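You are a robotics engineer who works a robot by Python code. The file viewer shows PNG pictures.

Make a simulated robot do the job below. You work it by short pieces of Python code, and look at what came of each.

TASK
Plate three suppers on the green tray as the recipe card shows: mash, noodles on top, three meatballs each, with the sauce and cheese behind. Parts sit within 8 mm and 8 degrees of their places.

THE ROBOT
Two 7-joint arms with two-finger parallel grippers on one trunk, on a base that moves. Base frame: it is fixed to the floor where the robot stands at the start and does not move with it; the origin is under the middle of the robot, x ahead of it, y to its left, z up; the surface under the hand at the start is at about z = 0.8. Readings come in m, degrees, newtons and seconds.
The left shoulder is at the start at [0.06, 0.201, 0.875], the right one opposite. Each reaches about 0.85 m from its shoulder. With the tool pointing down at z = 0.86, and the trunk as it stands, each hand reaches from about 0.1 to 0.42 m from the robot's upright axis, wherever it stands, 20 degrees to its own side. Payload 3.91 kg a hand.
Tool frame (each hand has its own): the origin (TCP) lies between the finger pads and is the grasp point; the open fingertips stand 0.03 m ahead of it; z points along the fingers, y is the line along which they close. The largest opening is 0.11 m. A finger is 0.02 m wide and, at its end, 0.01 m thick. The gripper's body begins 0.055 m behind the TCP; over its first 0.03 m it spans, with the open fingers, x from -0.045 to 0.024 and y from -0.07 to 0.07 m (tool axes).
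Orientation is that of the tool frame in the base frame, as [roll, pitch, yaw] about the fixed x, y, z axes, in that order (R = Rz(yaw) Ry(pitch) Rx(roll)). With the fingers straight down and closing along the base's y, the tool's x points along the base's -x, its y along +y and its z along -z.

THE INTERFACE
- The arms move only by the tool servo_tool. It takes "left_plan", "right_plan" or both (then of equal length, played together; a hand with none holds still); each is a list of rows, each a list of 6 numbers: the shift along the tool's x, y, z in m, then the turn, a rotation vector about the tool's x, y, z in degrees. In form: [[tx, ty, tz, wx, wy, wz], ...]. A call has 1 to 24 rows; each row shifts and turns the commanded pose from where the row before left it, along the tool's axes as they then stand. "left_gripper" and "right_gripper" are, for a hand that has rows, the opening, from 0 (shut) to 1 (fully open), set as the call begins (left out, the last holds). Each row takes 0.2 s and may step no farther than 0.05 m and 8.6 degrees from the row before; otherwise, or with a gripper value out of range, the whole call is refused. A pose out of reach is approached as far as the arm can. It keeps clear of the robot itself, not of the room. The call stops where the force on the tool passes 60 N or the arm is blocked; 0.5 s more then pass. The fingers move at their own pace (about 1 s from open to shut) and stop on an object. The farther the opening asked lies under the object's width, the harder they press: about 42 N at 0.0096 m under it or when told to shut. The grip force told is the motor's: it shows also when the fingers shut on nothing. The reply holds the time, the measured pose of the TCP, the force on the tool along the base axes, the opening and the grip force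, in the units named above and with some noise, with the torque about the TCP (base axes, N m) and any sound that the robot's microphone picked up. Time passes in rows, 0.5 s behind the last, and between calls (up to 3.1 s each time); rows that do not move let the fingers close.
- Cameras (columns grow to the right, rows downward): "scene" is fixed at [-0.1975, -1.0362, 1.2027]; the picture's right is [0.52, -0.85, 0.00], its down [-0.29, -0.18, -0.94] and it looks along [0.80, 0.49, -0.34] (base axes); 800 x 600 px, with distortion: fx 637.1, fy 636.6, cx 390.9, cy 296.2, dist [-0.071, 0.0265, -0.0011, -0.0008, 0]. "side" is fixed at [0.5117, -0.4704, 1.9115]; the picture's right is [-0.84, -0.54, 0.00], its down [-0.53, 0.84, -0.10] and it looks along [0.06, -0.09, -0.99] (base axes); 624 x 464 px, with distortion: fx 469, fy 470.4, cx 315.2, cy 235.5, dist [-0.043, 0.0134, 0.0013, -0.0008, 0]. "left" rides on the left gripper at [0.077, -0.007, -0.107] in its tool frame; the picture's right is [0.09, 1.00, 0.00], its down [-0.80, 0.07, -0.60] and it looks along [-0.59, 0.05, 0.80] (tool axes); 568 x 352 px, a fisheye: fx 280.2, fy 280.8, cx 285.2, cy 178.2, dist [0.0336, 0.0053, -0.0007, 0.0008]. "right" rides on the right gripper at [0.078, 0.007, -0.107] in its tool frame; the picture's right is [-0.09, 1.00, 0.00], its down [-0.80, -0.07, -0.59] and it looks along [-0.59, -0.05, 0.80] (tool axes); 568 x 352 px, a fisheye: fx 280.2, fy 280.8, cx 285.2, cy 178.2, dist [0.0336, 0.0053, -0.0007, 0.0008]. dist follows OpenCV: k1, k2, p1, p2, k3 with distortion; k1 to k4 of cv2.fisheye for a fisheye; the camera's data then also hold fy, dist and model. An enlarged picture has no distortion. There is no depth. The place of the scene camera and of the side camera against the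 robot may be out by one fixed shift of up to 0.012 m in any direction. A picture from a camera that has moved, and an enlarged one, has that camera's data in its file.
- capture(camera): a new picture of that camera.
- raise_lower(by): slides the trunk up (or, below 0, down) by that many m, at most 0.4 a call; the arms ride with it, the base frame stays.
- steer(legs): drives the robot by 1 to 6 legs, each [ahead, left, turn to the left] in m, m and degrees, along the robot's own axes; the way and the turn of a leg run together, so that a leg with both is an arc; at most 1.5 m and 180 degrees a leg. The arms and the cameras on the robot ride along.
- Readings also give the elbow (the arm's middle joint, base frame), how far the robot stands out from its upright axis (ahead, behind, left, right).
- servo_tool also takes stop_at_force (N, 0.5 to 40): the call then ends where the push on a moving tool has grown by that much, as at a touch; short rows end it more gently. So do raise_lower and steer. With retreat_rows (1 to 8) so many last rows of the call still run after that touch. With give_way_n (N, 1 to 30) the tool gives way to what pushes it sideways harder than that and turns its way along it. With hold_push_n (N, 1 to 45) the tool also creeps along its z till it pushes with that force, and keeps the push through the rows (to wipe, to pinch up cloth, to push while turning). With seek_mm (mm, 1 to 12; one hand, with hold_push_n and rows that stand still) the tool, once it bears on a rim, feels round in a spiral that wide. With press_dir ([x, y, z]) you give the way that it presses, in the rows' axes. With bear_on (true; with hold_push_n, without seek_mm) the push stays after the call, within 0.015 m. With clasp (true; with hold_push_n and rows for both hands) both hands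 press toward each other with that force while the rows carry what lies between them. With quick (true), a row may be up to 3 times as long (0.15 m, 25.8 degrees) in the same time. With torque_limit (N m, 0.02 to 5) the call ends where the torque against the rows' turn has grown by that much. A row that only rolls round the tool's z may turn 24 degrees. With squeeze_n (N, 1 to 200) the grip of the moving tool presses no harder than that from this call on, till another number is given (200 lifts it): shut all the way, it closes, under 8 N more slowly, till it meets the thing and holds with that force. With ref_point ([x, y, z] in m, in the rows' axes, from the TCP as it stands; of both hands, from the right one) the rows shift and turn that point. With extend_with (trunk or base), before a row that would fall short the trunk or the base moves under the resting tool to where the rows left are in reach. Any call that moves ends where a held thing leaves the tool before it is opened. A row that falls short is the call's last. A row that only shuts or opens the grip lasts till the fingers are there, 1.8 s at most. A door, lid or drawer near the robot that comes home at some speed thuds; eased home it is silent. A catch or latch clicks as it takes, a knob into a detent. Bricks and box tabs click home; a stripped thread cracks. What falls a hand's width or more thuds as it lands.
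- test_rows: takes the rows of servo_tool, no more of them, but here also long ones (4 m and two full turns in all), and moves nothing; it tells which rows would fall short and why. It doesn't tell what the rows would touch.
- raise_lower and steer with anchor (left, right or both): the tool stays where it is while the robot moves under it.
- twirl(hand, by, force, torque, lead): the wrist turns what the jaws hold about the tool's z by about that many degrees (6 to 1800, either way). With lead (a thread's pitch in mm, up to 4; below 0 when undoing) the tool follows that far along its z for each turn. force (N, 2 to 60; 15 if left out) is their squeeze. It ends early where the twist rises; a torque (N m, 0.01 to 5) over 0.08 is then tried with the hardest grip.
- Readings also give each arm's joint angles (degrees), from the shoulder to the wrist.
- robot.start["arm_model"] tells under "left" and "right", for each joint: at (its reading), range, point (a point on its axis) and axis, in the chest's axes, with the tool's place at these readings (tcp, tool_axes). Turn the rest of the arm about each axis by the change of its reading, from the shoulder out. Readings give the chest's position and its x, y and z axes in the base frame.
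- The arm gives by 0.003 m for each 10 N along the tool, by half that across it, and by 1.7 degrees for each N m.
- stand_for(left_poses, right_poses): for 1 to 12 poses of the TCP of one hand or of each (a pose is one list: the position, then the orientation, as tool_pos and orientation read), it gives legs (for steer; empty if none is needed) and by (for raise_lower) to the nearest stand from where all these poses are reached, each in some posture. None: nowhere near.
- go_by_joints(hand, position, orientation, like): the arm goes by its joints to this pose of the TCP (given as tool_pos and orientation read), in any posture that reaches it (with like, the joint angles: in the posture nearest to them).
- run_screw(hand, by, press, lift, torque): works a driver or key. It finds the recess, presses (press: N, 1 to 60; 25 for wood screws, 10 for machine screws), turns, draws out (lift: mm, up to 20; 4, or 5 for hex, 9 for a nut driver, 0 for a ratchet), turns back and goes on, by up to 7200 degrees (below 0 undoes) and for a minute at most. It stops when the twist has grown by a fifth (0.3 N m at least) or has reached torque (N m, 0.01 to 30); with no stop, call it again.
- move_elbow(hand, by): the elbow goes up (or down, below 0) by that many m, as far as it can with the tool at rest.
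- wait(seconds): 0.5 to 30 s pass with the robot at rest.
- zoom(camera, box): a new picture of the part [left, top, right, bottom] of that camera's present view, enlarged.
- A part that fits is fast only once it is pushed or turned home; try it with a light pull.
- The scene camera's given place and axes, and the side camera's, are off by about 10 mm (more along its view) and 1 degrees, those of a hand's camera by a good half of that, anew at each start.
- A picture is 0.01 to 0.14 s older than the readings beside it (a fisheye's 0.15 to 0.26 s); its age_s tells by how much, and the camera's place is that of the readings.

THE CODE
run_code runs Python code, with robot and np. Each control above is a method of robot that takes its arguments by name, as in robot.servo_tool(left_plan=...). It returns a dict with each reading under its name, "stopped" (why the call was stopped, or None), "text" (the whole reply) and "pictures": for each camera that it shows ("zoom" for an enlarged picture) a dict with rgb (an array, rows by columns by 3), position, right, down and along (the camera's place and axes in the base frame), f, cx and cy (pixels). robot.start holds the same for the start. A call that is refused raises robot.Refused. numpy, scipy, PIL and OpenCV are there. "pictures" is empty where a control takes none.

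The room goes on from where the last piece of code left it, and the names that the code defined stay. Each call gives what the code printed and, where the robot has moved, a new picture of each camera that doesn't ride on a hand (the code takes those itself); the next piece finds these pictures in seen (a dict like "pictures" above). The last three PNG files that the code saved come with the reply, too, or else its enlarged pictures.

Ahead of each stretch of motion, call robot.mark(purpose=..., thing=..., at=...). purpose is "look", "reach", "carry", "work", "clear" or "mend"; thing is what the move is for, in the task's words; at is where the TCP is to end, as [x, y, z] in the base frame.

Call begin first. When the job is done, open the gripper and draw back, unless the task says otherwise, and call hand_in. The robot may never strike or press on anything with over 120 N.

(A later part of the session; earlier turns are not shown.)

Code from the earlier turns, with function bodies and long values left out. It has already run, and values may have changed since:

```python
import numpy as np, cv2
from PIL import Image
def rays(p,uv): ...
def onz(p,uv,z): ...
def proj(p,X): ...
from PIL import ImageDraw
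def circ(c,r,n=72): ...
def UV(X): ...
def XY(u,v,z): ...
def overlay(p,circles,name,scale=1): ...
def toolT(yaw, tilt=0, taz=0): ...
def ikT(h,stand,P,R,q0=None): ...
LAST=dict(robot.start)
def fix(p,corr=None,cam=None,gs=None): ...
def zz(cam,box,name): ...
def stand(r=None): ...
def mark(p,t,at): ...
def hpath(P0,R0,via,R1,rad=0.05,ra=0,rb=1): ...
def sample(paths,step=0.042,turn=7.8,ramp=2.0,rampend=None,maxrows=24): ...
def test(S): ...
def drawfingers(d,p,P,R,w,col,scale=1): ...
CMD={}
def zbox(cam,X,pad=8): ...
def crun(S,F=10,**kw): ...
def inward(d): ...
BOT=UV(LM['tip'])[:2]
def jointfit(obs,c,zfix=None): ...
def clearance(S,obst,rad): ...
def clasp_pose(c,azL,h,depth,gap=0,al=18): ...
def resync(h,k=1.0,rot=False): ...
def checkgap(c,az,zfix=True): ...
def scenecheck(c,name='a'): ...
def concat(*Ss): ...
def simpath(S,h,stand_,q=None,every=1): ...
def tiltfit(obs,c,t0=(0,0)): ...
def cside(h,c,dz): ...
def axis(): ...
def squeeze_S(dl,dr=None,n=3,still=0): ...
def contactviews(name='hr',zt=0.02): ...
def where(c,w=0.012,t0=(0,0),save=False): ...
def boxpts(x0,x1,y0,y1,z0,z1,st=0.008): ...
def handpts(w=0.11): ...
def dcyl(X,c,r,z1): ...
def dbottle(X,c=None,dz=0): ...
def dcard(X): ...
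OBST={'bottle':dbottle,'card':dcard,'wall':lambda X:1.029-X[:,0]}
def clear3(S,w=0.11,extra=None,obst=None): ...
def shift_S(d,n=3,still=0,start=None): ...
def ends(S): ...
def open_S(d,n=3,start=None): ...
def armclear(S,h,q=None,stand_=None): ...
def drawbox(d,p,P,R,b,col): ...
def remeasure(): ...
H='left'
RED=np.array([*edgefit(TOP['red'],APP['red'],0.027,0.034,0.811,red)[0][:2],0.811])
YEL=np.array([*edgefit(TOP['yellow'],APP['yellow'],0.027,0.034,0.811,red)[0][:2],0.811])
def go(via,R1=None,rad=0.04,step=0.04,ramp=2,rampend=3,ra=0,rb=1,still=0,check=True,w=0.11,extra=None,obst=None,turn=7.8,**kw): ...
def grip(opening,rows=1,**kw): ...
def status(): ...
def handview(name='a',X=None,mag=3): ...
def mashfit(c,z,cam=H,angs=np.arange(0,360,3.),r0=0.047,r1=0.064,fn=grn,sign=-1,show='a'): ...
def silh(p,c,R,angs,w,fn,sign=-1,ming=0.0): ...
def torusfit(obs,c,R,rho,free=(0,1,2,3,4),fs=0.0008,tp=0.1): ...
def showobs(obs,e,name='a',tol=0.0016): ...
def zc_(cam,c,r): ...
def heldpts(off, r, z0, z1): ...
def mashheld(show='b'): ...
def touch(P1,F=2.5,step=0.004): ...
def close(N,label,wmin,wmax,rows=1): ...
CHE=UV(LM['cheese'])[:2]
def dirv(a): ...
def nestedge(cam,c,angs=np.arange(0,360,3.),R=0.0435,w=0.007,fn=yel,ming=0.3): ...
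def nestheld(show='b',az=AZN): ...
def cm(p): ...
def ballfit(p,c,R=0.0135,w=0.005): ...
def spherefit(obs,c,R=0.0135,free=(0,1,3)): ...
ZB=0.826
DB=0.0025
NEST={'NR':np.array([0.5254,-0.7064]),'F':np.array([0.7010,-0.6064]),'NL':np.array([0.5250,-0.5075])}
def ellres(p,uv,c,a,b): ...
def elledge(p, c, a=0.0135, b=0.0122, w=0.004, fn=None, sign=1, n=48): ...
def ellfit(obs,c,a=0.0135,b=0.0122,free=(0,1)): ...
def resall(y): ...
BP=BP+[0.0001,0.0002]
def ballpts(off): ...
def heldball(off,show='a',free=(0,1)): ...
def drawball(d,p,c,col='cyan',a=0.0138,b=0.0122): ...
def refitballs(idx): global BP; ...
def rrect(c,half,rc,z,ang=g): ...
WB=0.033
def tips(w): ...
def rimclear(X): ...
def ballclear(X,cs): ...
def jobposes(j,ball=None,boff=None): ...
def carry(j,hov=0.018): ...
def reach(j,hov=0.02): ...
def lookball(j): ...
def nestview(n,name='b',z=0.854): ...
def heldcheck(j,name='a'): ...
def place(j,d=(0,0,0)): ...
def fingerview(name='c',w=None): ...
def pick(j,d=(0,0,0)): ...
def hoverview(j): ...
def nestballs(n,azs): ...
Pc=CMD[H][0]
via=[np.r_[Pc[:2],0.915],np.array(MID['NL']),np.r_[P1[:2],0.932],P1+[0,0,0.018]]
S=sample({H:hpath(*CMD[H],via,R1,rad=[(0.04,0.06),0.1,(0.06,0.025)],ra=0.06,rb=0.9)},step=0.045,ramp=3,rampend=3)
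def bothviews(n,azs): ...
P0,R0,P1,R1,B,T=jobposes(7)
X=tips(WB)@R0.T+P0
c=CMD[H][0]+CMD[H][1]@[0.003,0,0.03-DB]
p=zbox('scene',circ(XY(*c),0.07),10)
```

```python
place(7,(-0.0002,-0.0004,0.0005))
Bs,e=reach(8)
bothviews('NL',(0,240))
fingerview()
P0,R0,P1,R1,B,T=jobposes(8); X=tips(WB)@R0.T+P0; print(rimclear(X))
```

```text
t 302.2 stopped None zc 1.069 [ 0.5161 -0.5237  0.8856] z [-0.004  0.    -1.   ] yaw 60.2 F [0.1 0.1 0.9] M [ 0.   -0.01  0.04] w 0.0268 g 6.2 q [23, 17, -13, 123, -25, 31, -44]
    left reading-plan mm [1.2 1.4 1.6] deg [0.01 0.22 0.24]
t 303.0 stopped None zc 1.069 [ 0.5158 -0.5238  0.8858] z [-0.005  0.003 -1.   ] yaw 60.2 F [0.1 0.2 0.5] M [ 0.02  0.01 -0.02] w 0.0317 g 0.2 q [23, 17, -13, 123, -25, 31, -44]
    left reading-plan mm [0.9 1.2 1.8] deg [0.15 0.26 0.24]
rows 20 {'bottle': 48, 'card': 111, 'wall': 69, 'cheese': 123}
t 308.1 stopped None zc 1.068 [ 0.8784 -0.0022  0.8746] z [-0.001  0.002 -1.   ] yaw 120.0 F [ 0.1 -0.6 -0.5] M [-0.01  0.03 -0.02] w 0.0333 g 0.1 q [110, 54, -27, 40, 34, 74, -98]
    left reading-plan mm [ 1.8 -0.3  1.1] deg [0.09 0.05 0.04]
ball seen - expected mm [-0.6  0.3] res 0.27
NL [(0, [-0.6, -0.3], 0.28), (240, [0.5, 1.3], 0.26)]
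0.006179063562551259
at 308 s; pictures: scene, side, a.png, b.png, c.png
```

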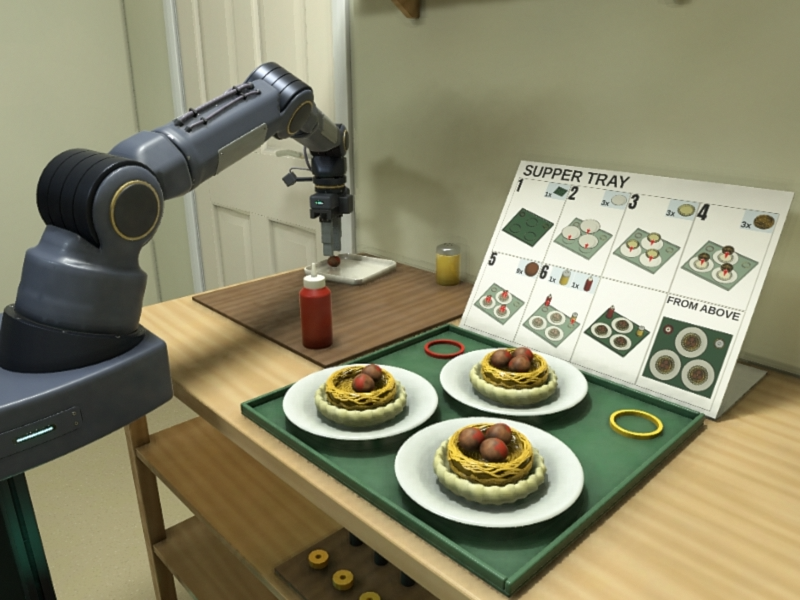

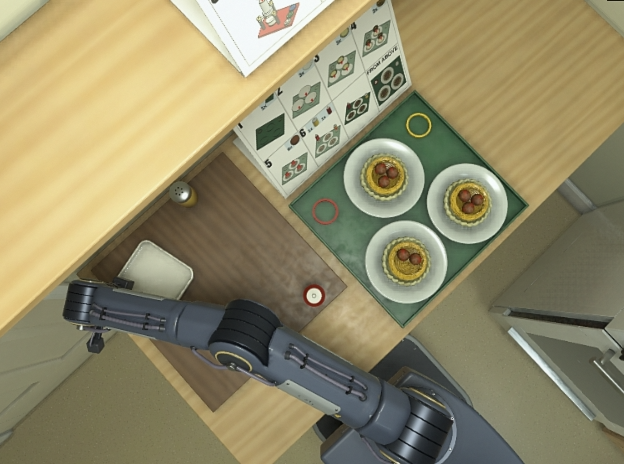

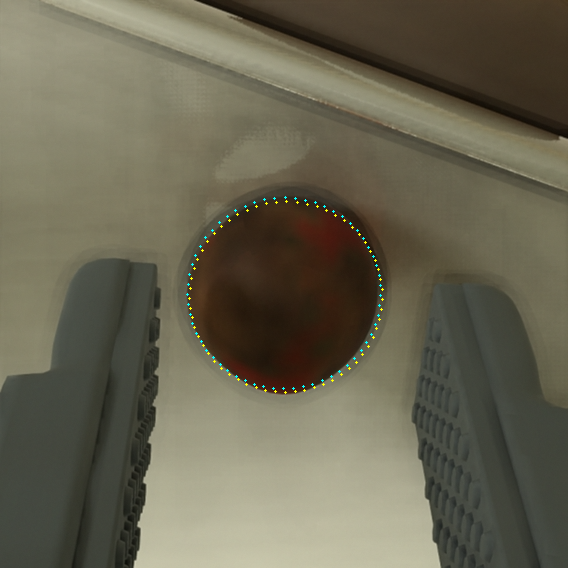

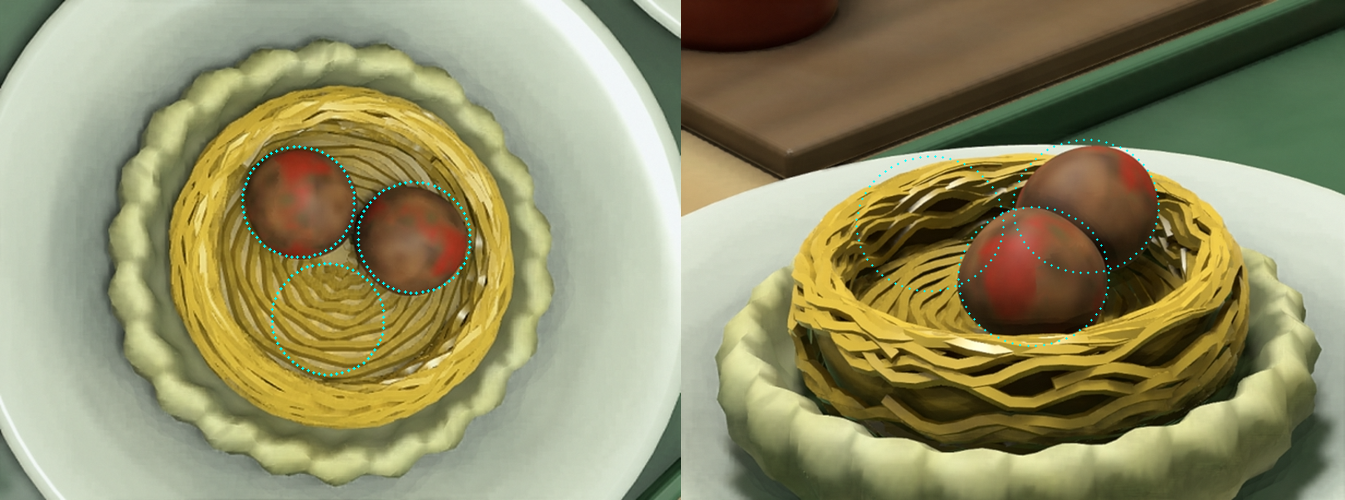

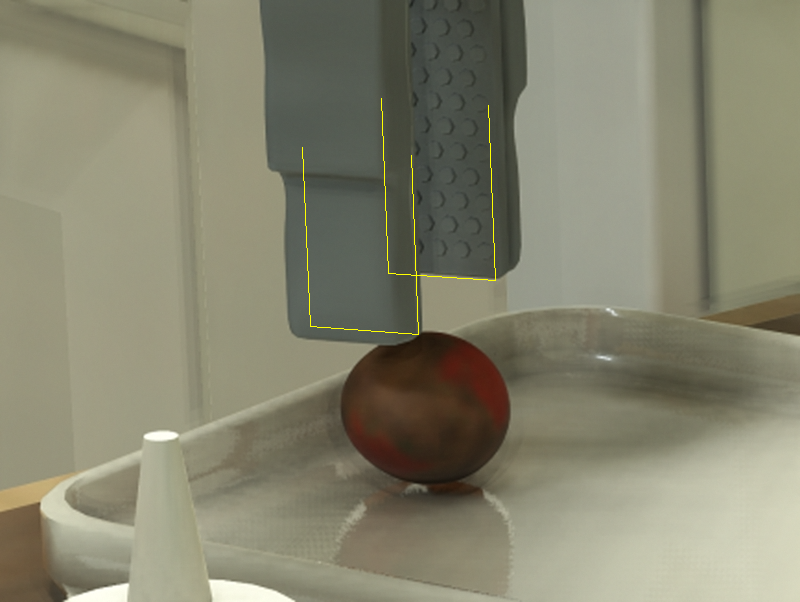

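```python
pick(8,(-0.0003,0.0,-0.0005))
r=carry(8)
hoverview(8)
p=zz('side',[90,140,350,335],'c')
```

```text
t 310.6 stopped None zc 1.068 [ 0.8764 -0.0031  0.8533] z [-0.005 -0.001 -1.   ] yaw 120.0 F [ 0.2  0.5 -0.2] M [0.01 0.05 0.02] w 0.0266 g 10.1 q [109, 56, -26, 40, 34, 72, -98]
    left reading-plan mm [ 0.2 -1.2  0.3] deg [-0.06  0.31  0.04]
rows 19 {'bottle': 55, 'card': 125, 'wall': 70, 'cheese': 126}
t 315.2 stopped None zc 1.068 [ 0.5158 -0.4928  0.9016] z [-0.002 -0.001 -1.   ] yaw 120.0 F [-0.1  0.4 -0.6] M [-0.01 -0.    0.03] w 0.0266 g 10.2 q [14, 12, -26, 127, -20, 31, 8]
    left reading-plan mm [ 0.7 -2.4  0.1] deg [-0.05  0.09  0.04]
at 315 s; pictures: scene, side, a.png, b.png, c.png
```

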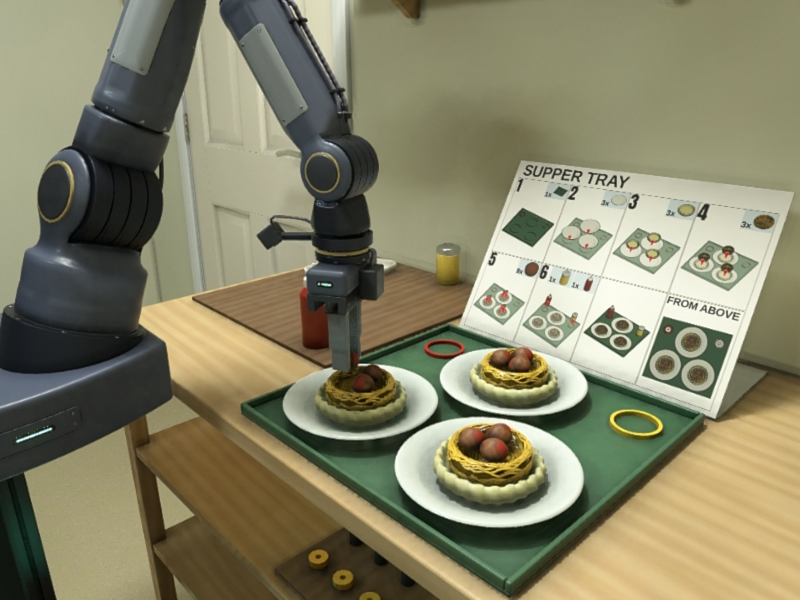

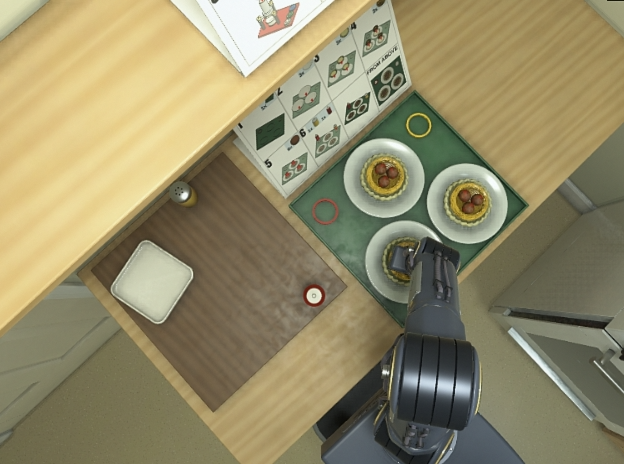

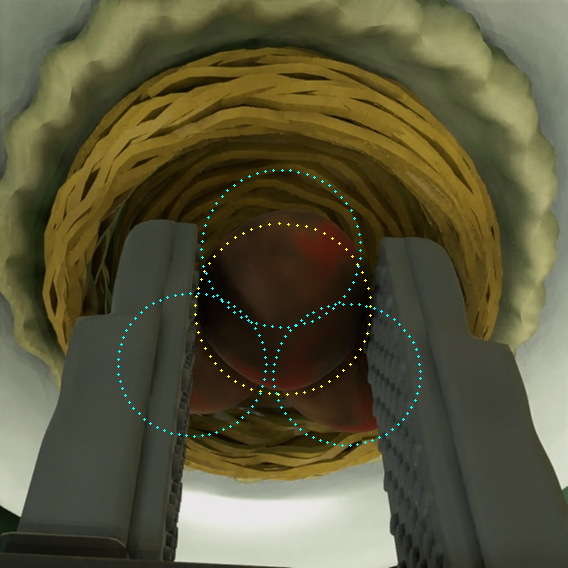

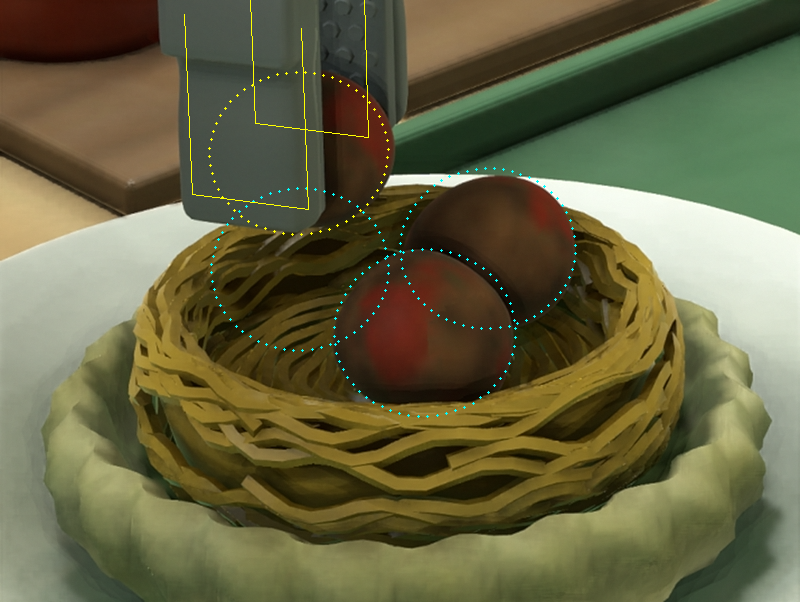

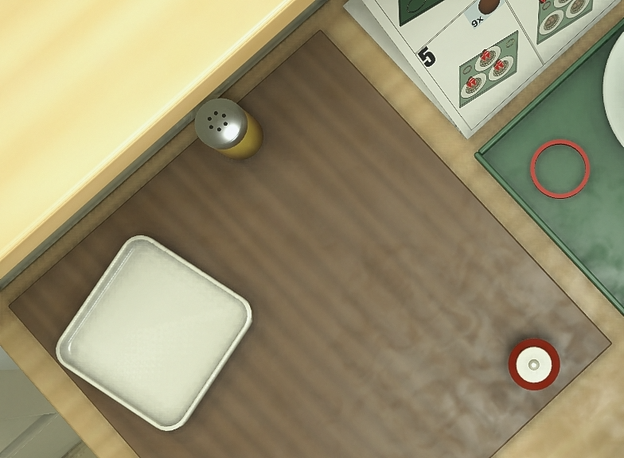

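```python
place(8,(-0.0007,0.0015,0.0003))
p=zbox('scene',circ(XY(*np.r_[CHE,0.847]),0.06),14); pc1=p; 
p2=zbox('side',circ(XY(*np.r_[CHE,0.86]),0.05),4); pc2=p2
overlay(p,[(CHE[0],CHE[1],0.807,0.0237,'cyan'),(CHE[0],CHE[1],0.872,0.0237,'red'),(CHE[0],CHE[1],0.887,0.02,'blue')],'a.png')
overlay(p2,[(CHE[0],CHE[1],0.807,0.0237,'cyan'),(CHE[0],CHE[1],0.872,0.0237,'red'),(CHE[0],CHE[1],0.887,0.02,'blue')],'b.png')
p3=zz('scene',[520,260,660,365],'c')
```

```text
t 316.4 stopped None zc 1.068 [ 0.5148 -0.4903  0.883 ] z [ 0.  0. -1.] yaw 119.9 F [-0.1  0.8 -0.1] M [ 0.02 -0.03 -0.01] w 0.0266 g 10.0 q [15, 15, -26, 128, -20, 27, 8]
    left reading-plan mm [ 0.4 -1.5 -0.8] deg [ 0.   -0.   -0.06]
t 316.9 stopped None zc 1.068 [ 0.5146 -0.4903  0.8833] z [-0.001  0.002 -1.   ] yaw 120.0 F [-0.6  0.5  0. ] M [-0.02 -0.01  0.02] w 0.0317 g 0.0 q [15, 15, -26, 128, -20, 27, 8]
    left reading-plan mm [ 0.2 -1.4 -0.5] deg [0.09 0.05 0.04]
at 317 s; pictures: scene, side, a.png, b.png, c.png
```

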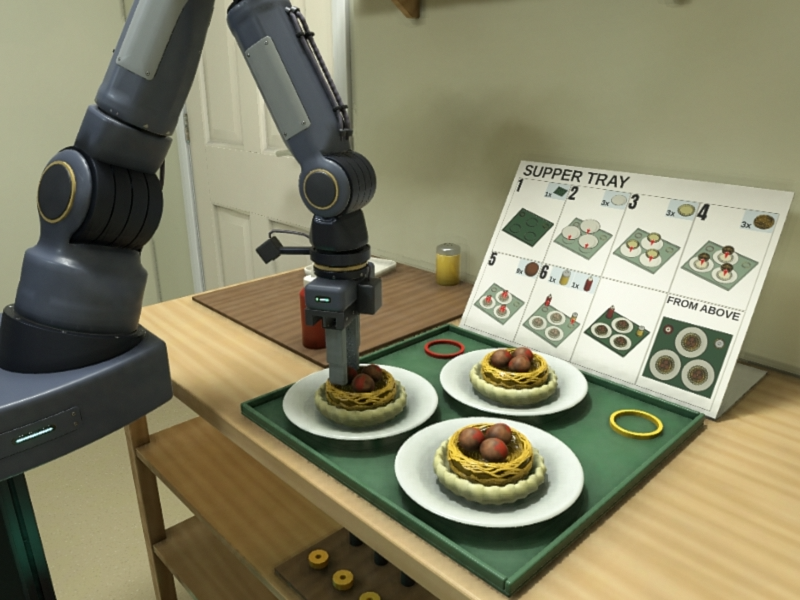

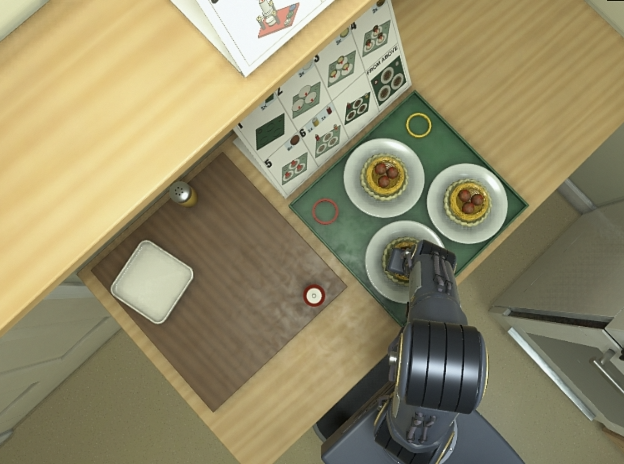

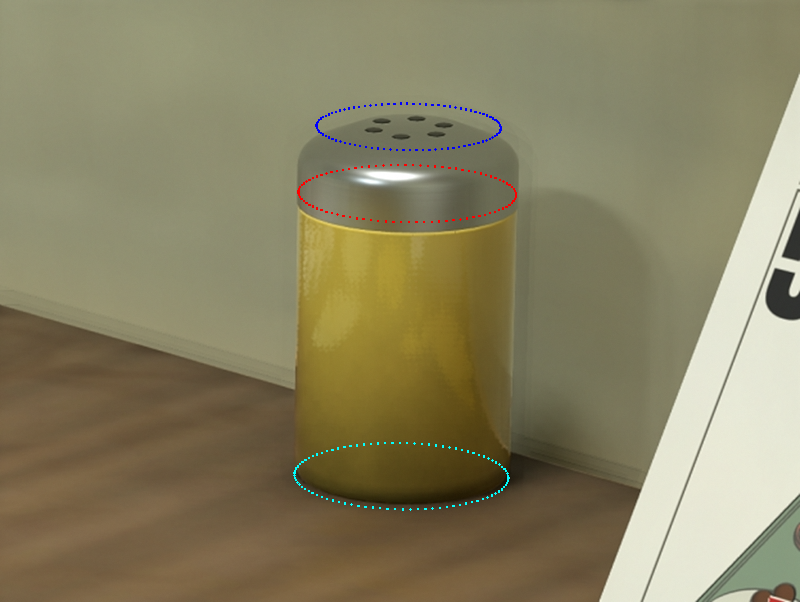

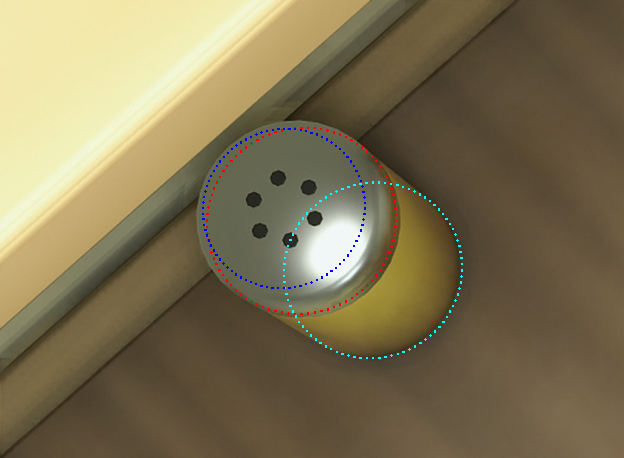

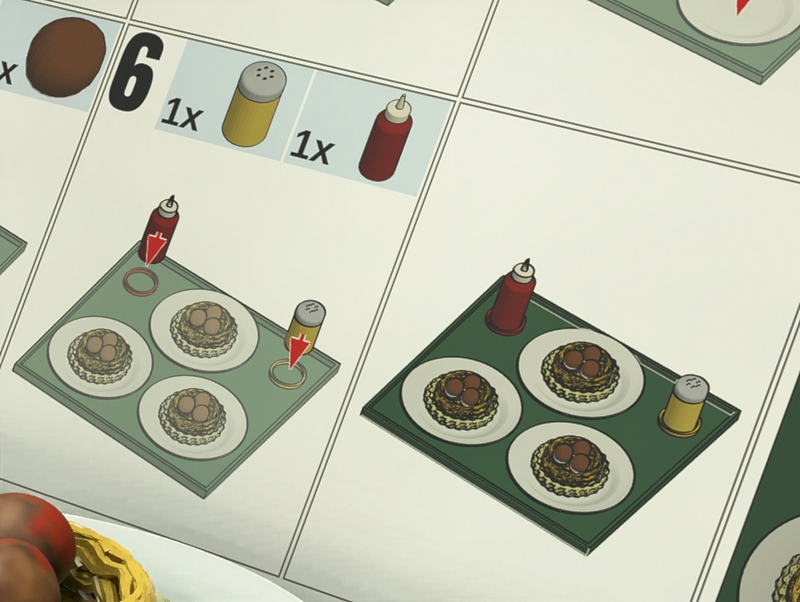

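```python
hs=UV(onz(fix(pc2),np.array([(278,178),(309,187),(315,218),(290,240),(260,231),(254,200)],float),0.8865))
hc=hs.mean(0); print(hc,np.degrees(np.arctan2(*(hs-hc)[:,[1,0]].T)).round(1),np.linalg.norm(hs-hc,axis=1).round(4))
p=zz('scene',[630,290,750,410],'c0')
src=np.array([(260,131),(616,225),(502,542),(153,425)],np.float32)
W=820; dst=np.array([(0,0),(W,0),(W,W*0.93),(0,W*0.93)],np.float32)
Hm=cv2.getPerspectiveTransform(src,dst)
p2=zz('scene',[700,335,740,365],'c1')
# map the small zoom onto the large one through the rays
g=np.array([(0,0),(799,0),(799,599),(0,599)],float); d=rays(p2,g); uv=proj(p,p2['position']+d)
H2=cv2.getPerspectiveTransform(g.astype(np.float32),uv.astype(np.float32))
c=cv2.perspectiveTransform(np.array([[[547,268]]],np.float32),Hm)[0,0]
A=np.array([[4,0,300-4*c[0]],[0,4,300-4*c[1]],[0,0,1.]])
Image.fromarray(np.hstack([cv2.warpPerspective(p2['rgb'],A@Hm@H2,(600,600),flags=cv2.INTER_CUBIC),cv2.resize(cv2.warpPerspective(p['rgb'],Hm,(W,int(W*0.93))),(645,600))])).save('c0.png')
import os; os.remove('c1.png')
```

```text
[ 0.9829 -0.2363  0.8865] [ -29.7  -89.9 -149.4  149.1   90.5   30.5] [0.008  0.0081 0.008  0.008  0.008  0.0079]
at 317 s; pictures: c0.png
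```

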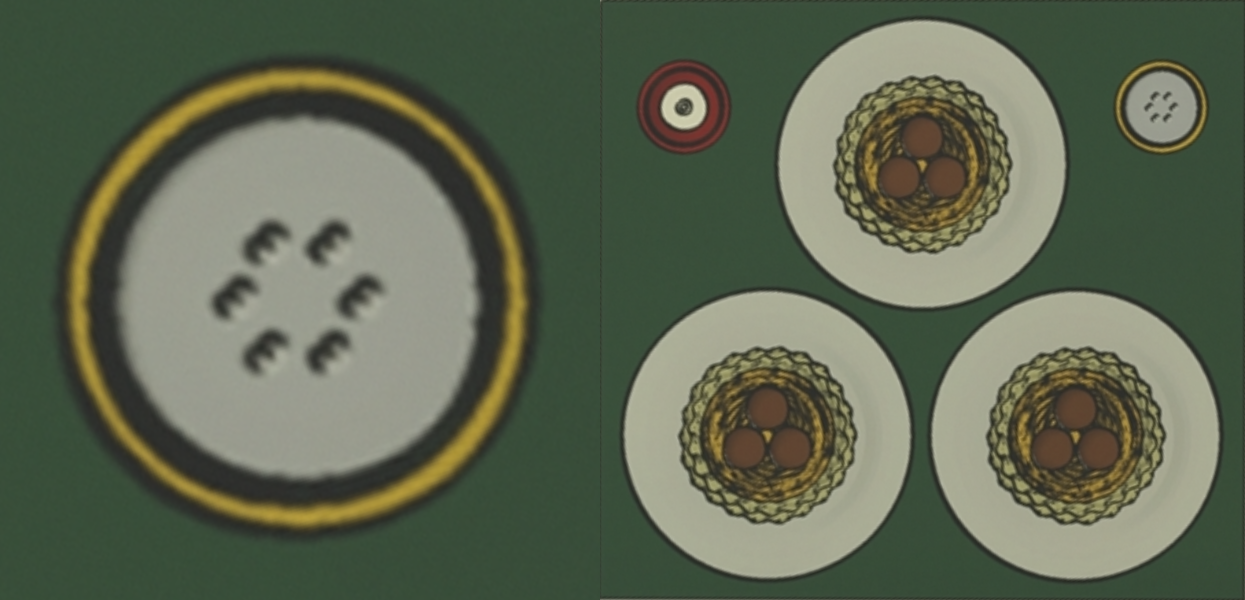

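```python
CHE=hc[:2].copy()
RC=toolT(180,22,0); PC=np.r_[CHE,0.861]; PY=np.r_[YEL,0.861-0.0025]
for P in(PC,PY): 
    q,e,_=ikT(H,stand(),P,RC,LAST[H+'_joint angles']); print(np.round(q),e)
Pc=CMD[H][0]; zt=RC[:,2]
via=[np.r_[Pc[:2],0.93],np.array([0.70,-0.415,0.935]),PC-0.095*zt,PC]
kw=dict(rad=[(0.028,0.05),0.1,(0.07,0.045)],ra=0.06,rb=0.8)
S=sample({H:hpath(*CMD[H],via,RC,**kw)},step=0.042,ramp=3,rampend=5)
print(len(S[H])-1,clear3(S,0.068)); test(S); print(armclear(S,H)[0])
print(np.array([p for p,_ in S[H]]).round(3))
```

```text
[ 85.  47. -21.  55.  28.  40. -18.] 9.66861101672768e-06
Traceback (most recent call last):
  File "code126", line 4, in <module>
    q,e,_=ikT(H,stand(),P,RC,LAST[H+'_joint angles']); print(np.round(q),e)
          ~~~^^^^^^^^^^^^^^^^^^^^^^^^^^^^^^^^^^^^^^^^
  File "code17", line 34, in ikT
    q,e,pts=ik(h,Rc.T@(np.array(P)-c),Rc.T@R,AM[h]['at'] if q0 is None else q0)
                       ~~~~~~~~~~~^~
ValueError: operands could not be broadcast together with shapes (4,) (3,)
at 317 s; pictures: none, as the robot has not moved
```

```python
print(YEL,RED,BOT)
PY=np.r_[YEL[:2],0.861-0.0025]
q,e,_=ikT(H,stand(),PY,RC,LAST[H+'_joint angles']); print(np.round(q),e)
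Pc=CMD[H][0]; zt=RC[:,2]
via=[np.r_[Pc[:2],0.93],np.array([0.70,-0.415,0.935]),PC-0.095*zt,PC]
kw=dict(rad=[(0.028,0.05),0.1,(0.07,0.045)],ra=0.06,rb=0.8)
S=sample({H:hpath(*CMD[H],via,RC,**kw)},step=0.042,ramp=3,rampend=5)
print(len(S[H])-1,clear3(S,0.068)); test(S); print(armclear(S,H)[0])
print(np.array([p for p,_ in S[H]]).round(3))
```

```text
[ 0.7376 -0.7615  0.811 ] [ 0.7373 -0.452   0.811 ] [ 0.6121 -0.3009]
[ 18.  62. -40.  49.  -1.  50.  59.] 3.299392866367657e-05
20 {'bottle': 75, 'card': 52, 'wall': 25, 'cheese': 9}
20 rows: every row is in reach
{'bottle': 165, 'card': 112, 'wall': 63, 'cheese': 111}
[[ 0.514 -0.489  0.884]
 [ 0.514 -0.489  0.891]
 [ 0.515 -0.488  0.909]
 [ 0.535 -0.481  0.927]
 [ 0.571 -0.466  0.932]
 [ 0.608 -0.452  0.933]
 [ 0.644 -0.436  0.934]
 [ 0.679 -0.419  0.935]
 [ 0.714 -0.4    0.936]
 [ 0.747 -0.379  0.938]
 [ 0.78  -0.357  0.94 ]
 [ 0.812 -0.334  0.941]
 [ 0.844 -0.311  0.943]
 [ 0.876 -0.288  0.945]
 [ 0.908 -0.265  0.946]
 [ 0.94  -0.245  0.936]
 [ 0.961 -0.237  0.914]
 [ 0.971 -0.236  0.891]
 [ 0.978 -0.236  0.874]
 [ 0.982 -0.236  0.864]
 [ 0.983 -0.236  0.861]]
at 317 s; pictures: scene, side
```

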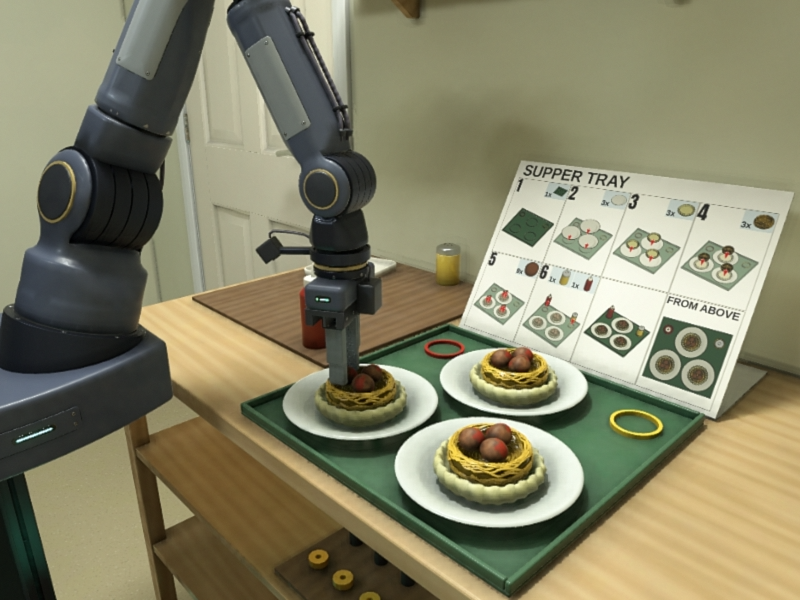

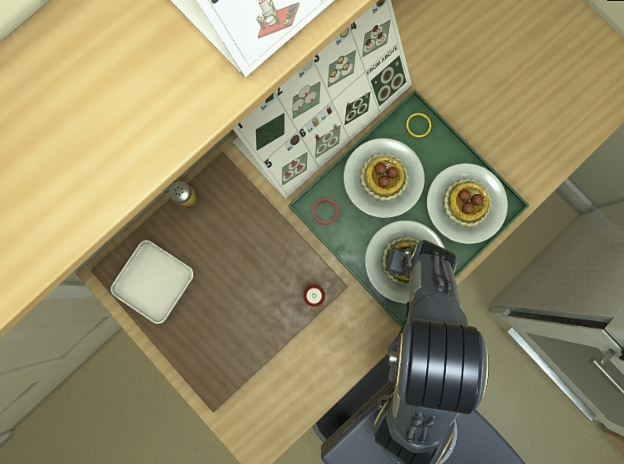

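```python
via=[np.r_[Pc[:2],0.93],np.array([0.70,-0.415,0.935]),np.array([0.90,CHE[1],0.945]),PC-0.075*zt,PC]
mark('reach','cheese',PC)
r=go(via,RC,rad=[(0.028,0.05),0.1,0.05,(0.04,0.04)],ra=0.06,rb=0.75,step=0.042,ramp=3,rampend=5,w=0.072,left_gripper=0.072/0.11)
p=handview('a',XY(*np.r_[CHE,0.87]),2)
im=Image.fromarray(p['rgb']); d=ImageDraw.Draw(im)
for z,rr in((0.807,0.0237),(0.869,0.024),(0.8865,0.008)):
    for x,y in proj(fix(p),circ(XY(CHE[0],CHE[1],z),rr,60)): d.ellipse([x-1,y-1,x+1,y+1],fill='cyan')
im.save('a.png')
p=zbox('scene',circ(XY(*np.r_[CHE,0.86]),0.07),14); im=Image.fromarray(p['rgb']); d=ImageDraw.Draw(im); drawfingers(d,p,CMD[H][0],CMD[H][1],LAST[H+'_width'],'yellow'); im.save('b.png')
```

```text
rows 20 {'bottle': 70, 'card': 64, 'wall': 25, 'cheese': 12}
t 321.8 stopped None zc 1.069 [ 0.985  -0.2373  0.8608] z [ 0.375 -0.002 -0.927] yaw 179.7 F [-0.2  0.   0. ] M [-0.02 -0.01 -0.03] w 0.0716 g 0.1 q [82, 48, -28, 54, 36, 42, -22]
    left reading-plan mm [ 2.  -0.9 -0.2] deg [ 0.    0.   -0.26]
at 322 s; pictures: scene, side, a.png, b.png
```

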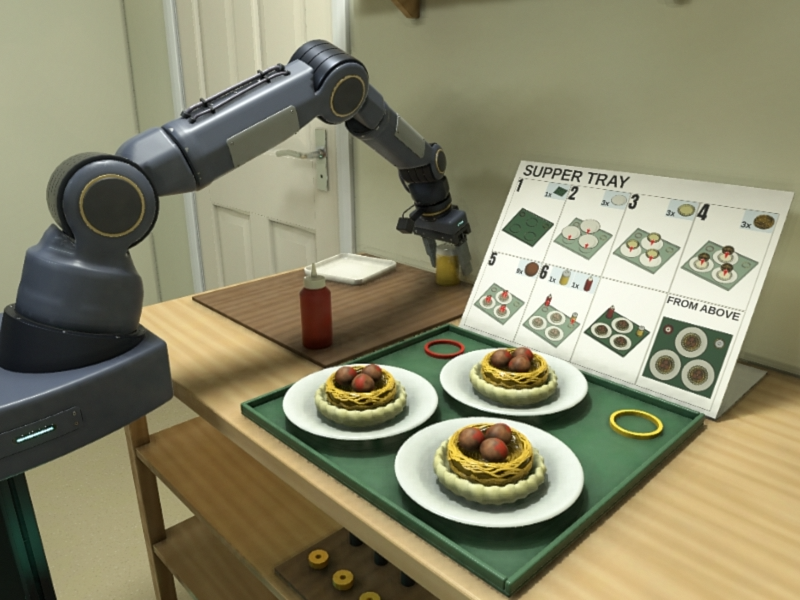

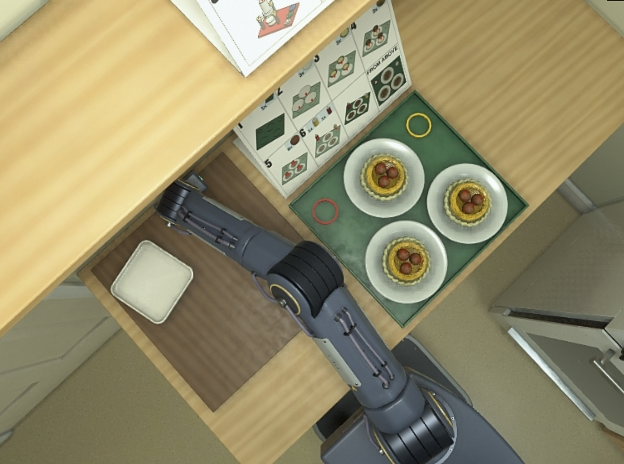

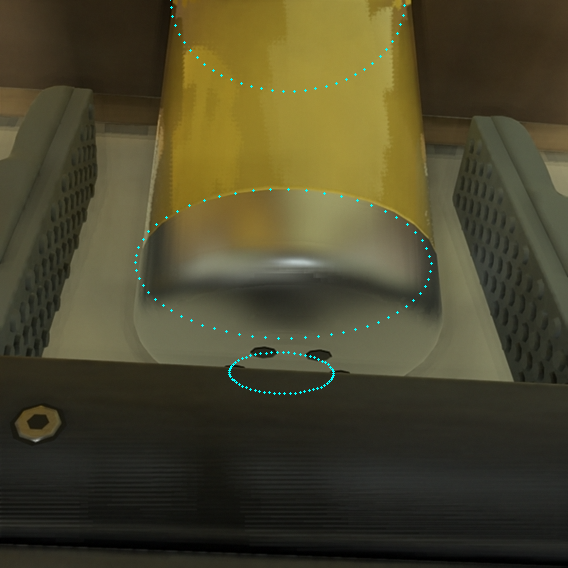

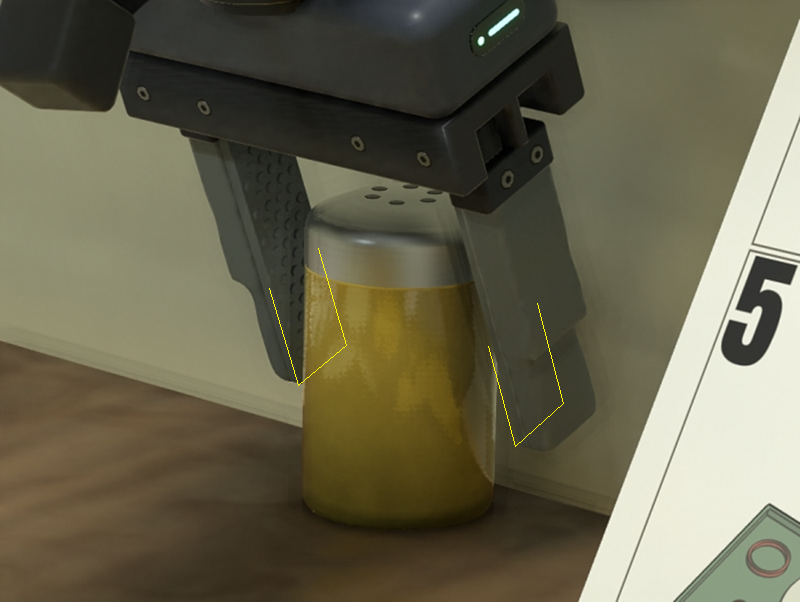

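```python
w=close(20,'cheese',0.043,0.051,rows=2)
OB2={k:v for k,v in OBST.items() if k!='cheese'}
OB2['food']=lambda X:np.minimum.reduce([np.minimum(dcyl(X,NEST[n],0.055,0.868),dcyl(X,NEST[n],0.096,0.828)) for n in NEST])
ex=heldpts((0,0),0.024,0.807-0.861,0.887-0.861)
via=[PC+[-0.002,0,0.045],np.array([0.90,-0.26,0.942]),np.array([0.765,-0.37,0.942]),np.r_[YEL[:2],0.942],PY+[0,0,0.02]]
kw=dict(rad=[(0.03,0.04),0.06,0.09,(0.05,0.04)])
S=sample({H:hpath(*CMD[H],via,RC,**kw)},step=0.04,ramp=3,rampend=3)
cl=clear3(S,0.048,ex,OB2); print(len(S[H])-1,cl); test(S)
assert min(cl.values())>=15 and len(S[H])<=25
mark('carry','cheese',PY)
r=go(via,RC,step=0.04,ramp=3,rampend=3,w=0.048,extra=ex,obst=OB2,**kw)
def ringviews(C,zb,rr,z2,r2):
    c=CMD[H][0]; circs=[(c[0],c[1],zb,rr,'cyan'),(c[0],c[1],z2,r2,'cyan'),(C[0],C[1],0.811,0.0258,'magenta'),(C[0],C[1],0.811,0.030,'magenta')]
    p=handview('a',XY(C[0],C[1],0.825),2.5); overlay(p,circs,'a.png')
    p2=zbox('scene',circ(XY(C[0],C[1],0.84),0.065),10); overlay(p2,circs,'b.png')
    p3=zbox('side',circ(XY(C[0],C[1],0.83),0.06),4); overlay(p3,circs,'c.png'); return p,p2,p3
dz=CMD[H][0][2]-0.861
pv=ringviews(YEL,0.807+dz,0.0237,0.869+dz,0.024)
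```

```text
t 324.1 stopped None zc 1.069 [ 0.9847 -0.2375  0.8612] z [ 0.375 -0.001 -0.927] yaw -179.9 F [-0.1 -0.9  0.2] M [-0.08  0.01  0.01] w 0.0478 g 20.4 q [82, 48, -28, 54, 36, 42, -21]
    left reading-plan mm [ 1.8 -1.2  0.2] deg [-0.09 -0.    0.1 ]
22 {'bottle': 74, 'card': 56, 'wall': 22, 'food': 20}
22 rows: every row is in reach
rows 22 {'bottle': 74, 'card': 56, 'wall': 22, 'food': 20}
t 329.5 stopped None zc 1.068 [ 0.7382 -0.7612  0.8797] z [ 0.375  0.001 -0.927] yaw -179.9 F [-0.2  0.4 -1.6] M [-0.02  0.   -0.04] w 0.0478 g 20.4 q [14, 63, -52, 50, 13, 52, 52]
    left reading-plan mm [0.6 0.3 1.2] deg [0.   0.   0.14]
at 330 s; pictures: scene, side, a.png, b.png, c.png
```

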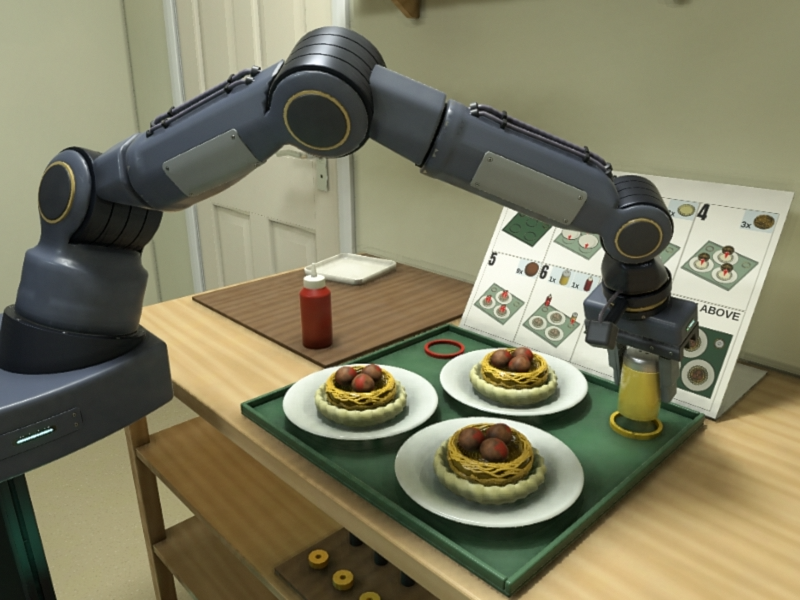

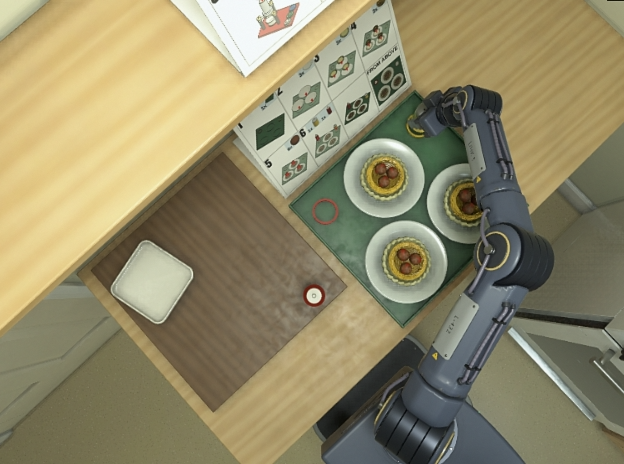

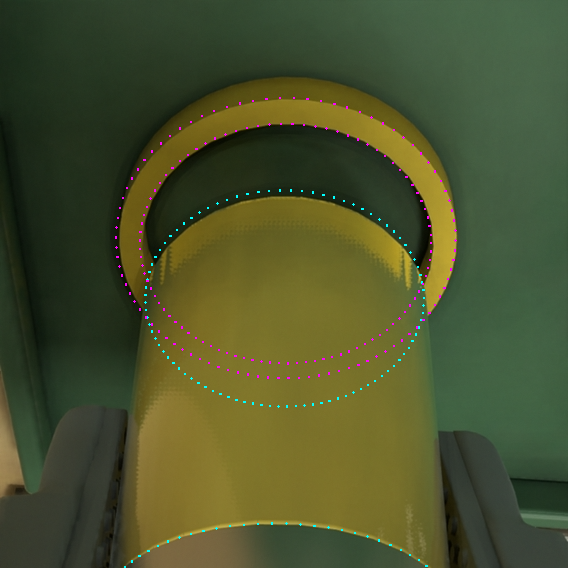

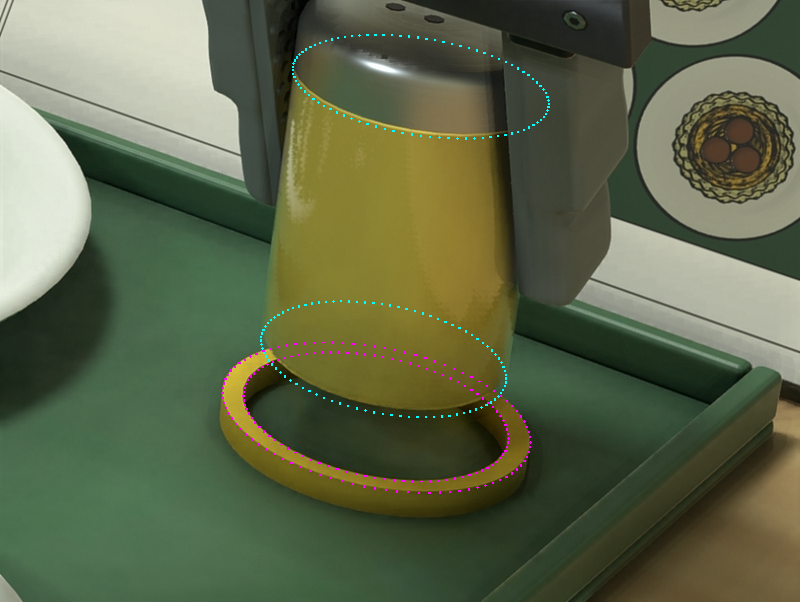

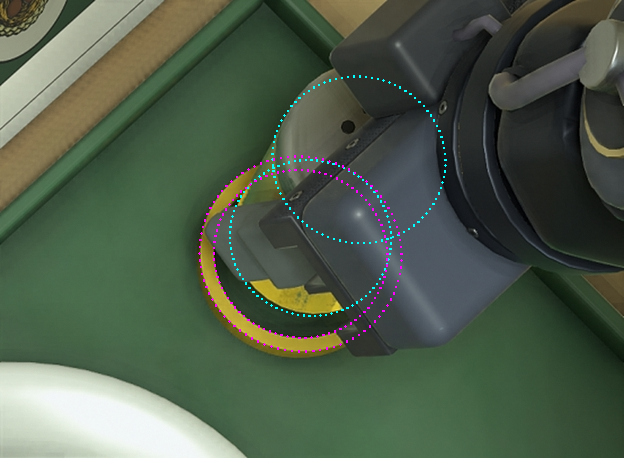

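```python
mark('carry','cheese',PY)
r=touch(PY+[0,0.0004,-0.004],3.0,0.004)
dz=CMD[H][0][2]-0.861
pv=ringviews(YEL,0.808+dz,0.0237,0.869+dz,0.024)
```

```text
t 331.7 stopped stopped in row 7 (left hand): the force on the tool changed by as much as was asked; the commanded pose now lies on the row's line, as far along as the tool got zc 1.068 [ 0.739  -0.7613  0.8597] z [ 0.375  0.001 -0.927] yaw -179.9 F [ 0.6  0.4 -0.9] M [-0.02 -0.01  0.  ] w 0.0478 g 20.4 q [15, 64, -52, 50, 14, 51, 52]
   ["stopped in row 7 (left hand): the force on the tool changed by as much as was asked; the commanded pose now lies on the row's line, as far along as the tool got"]
    left reading-plan mm [ 1.4 -0.2  5.2] deg [0.   0.   0.14]
touched at [ 0.7376 -0.7612  0.8597]
at 332 s; pictures: scene, side, a.png, b.png, c.png
```

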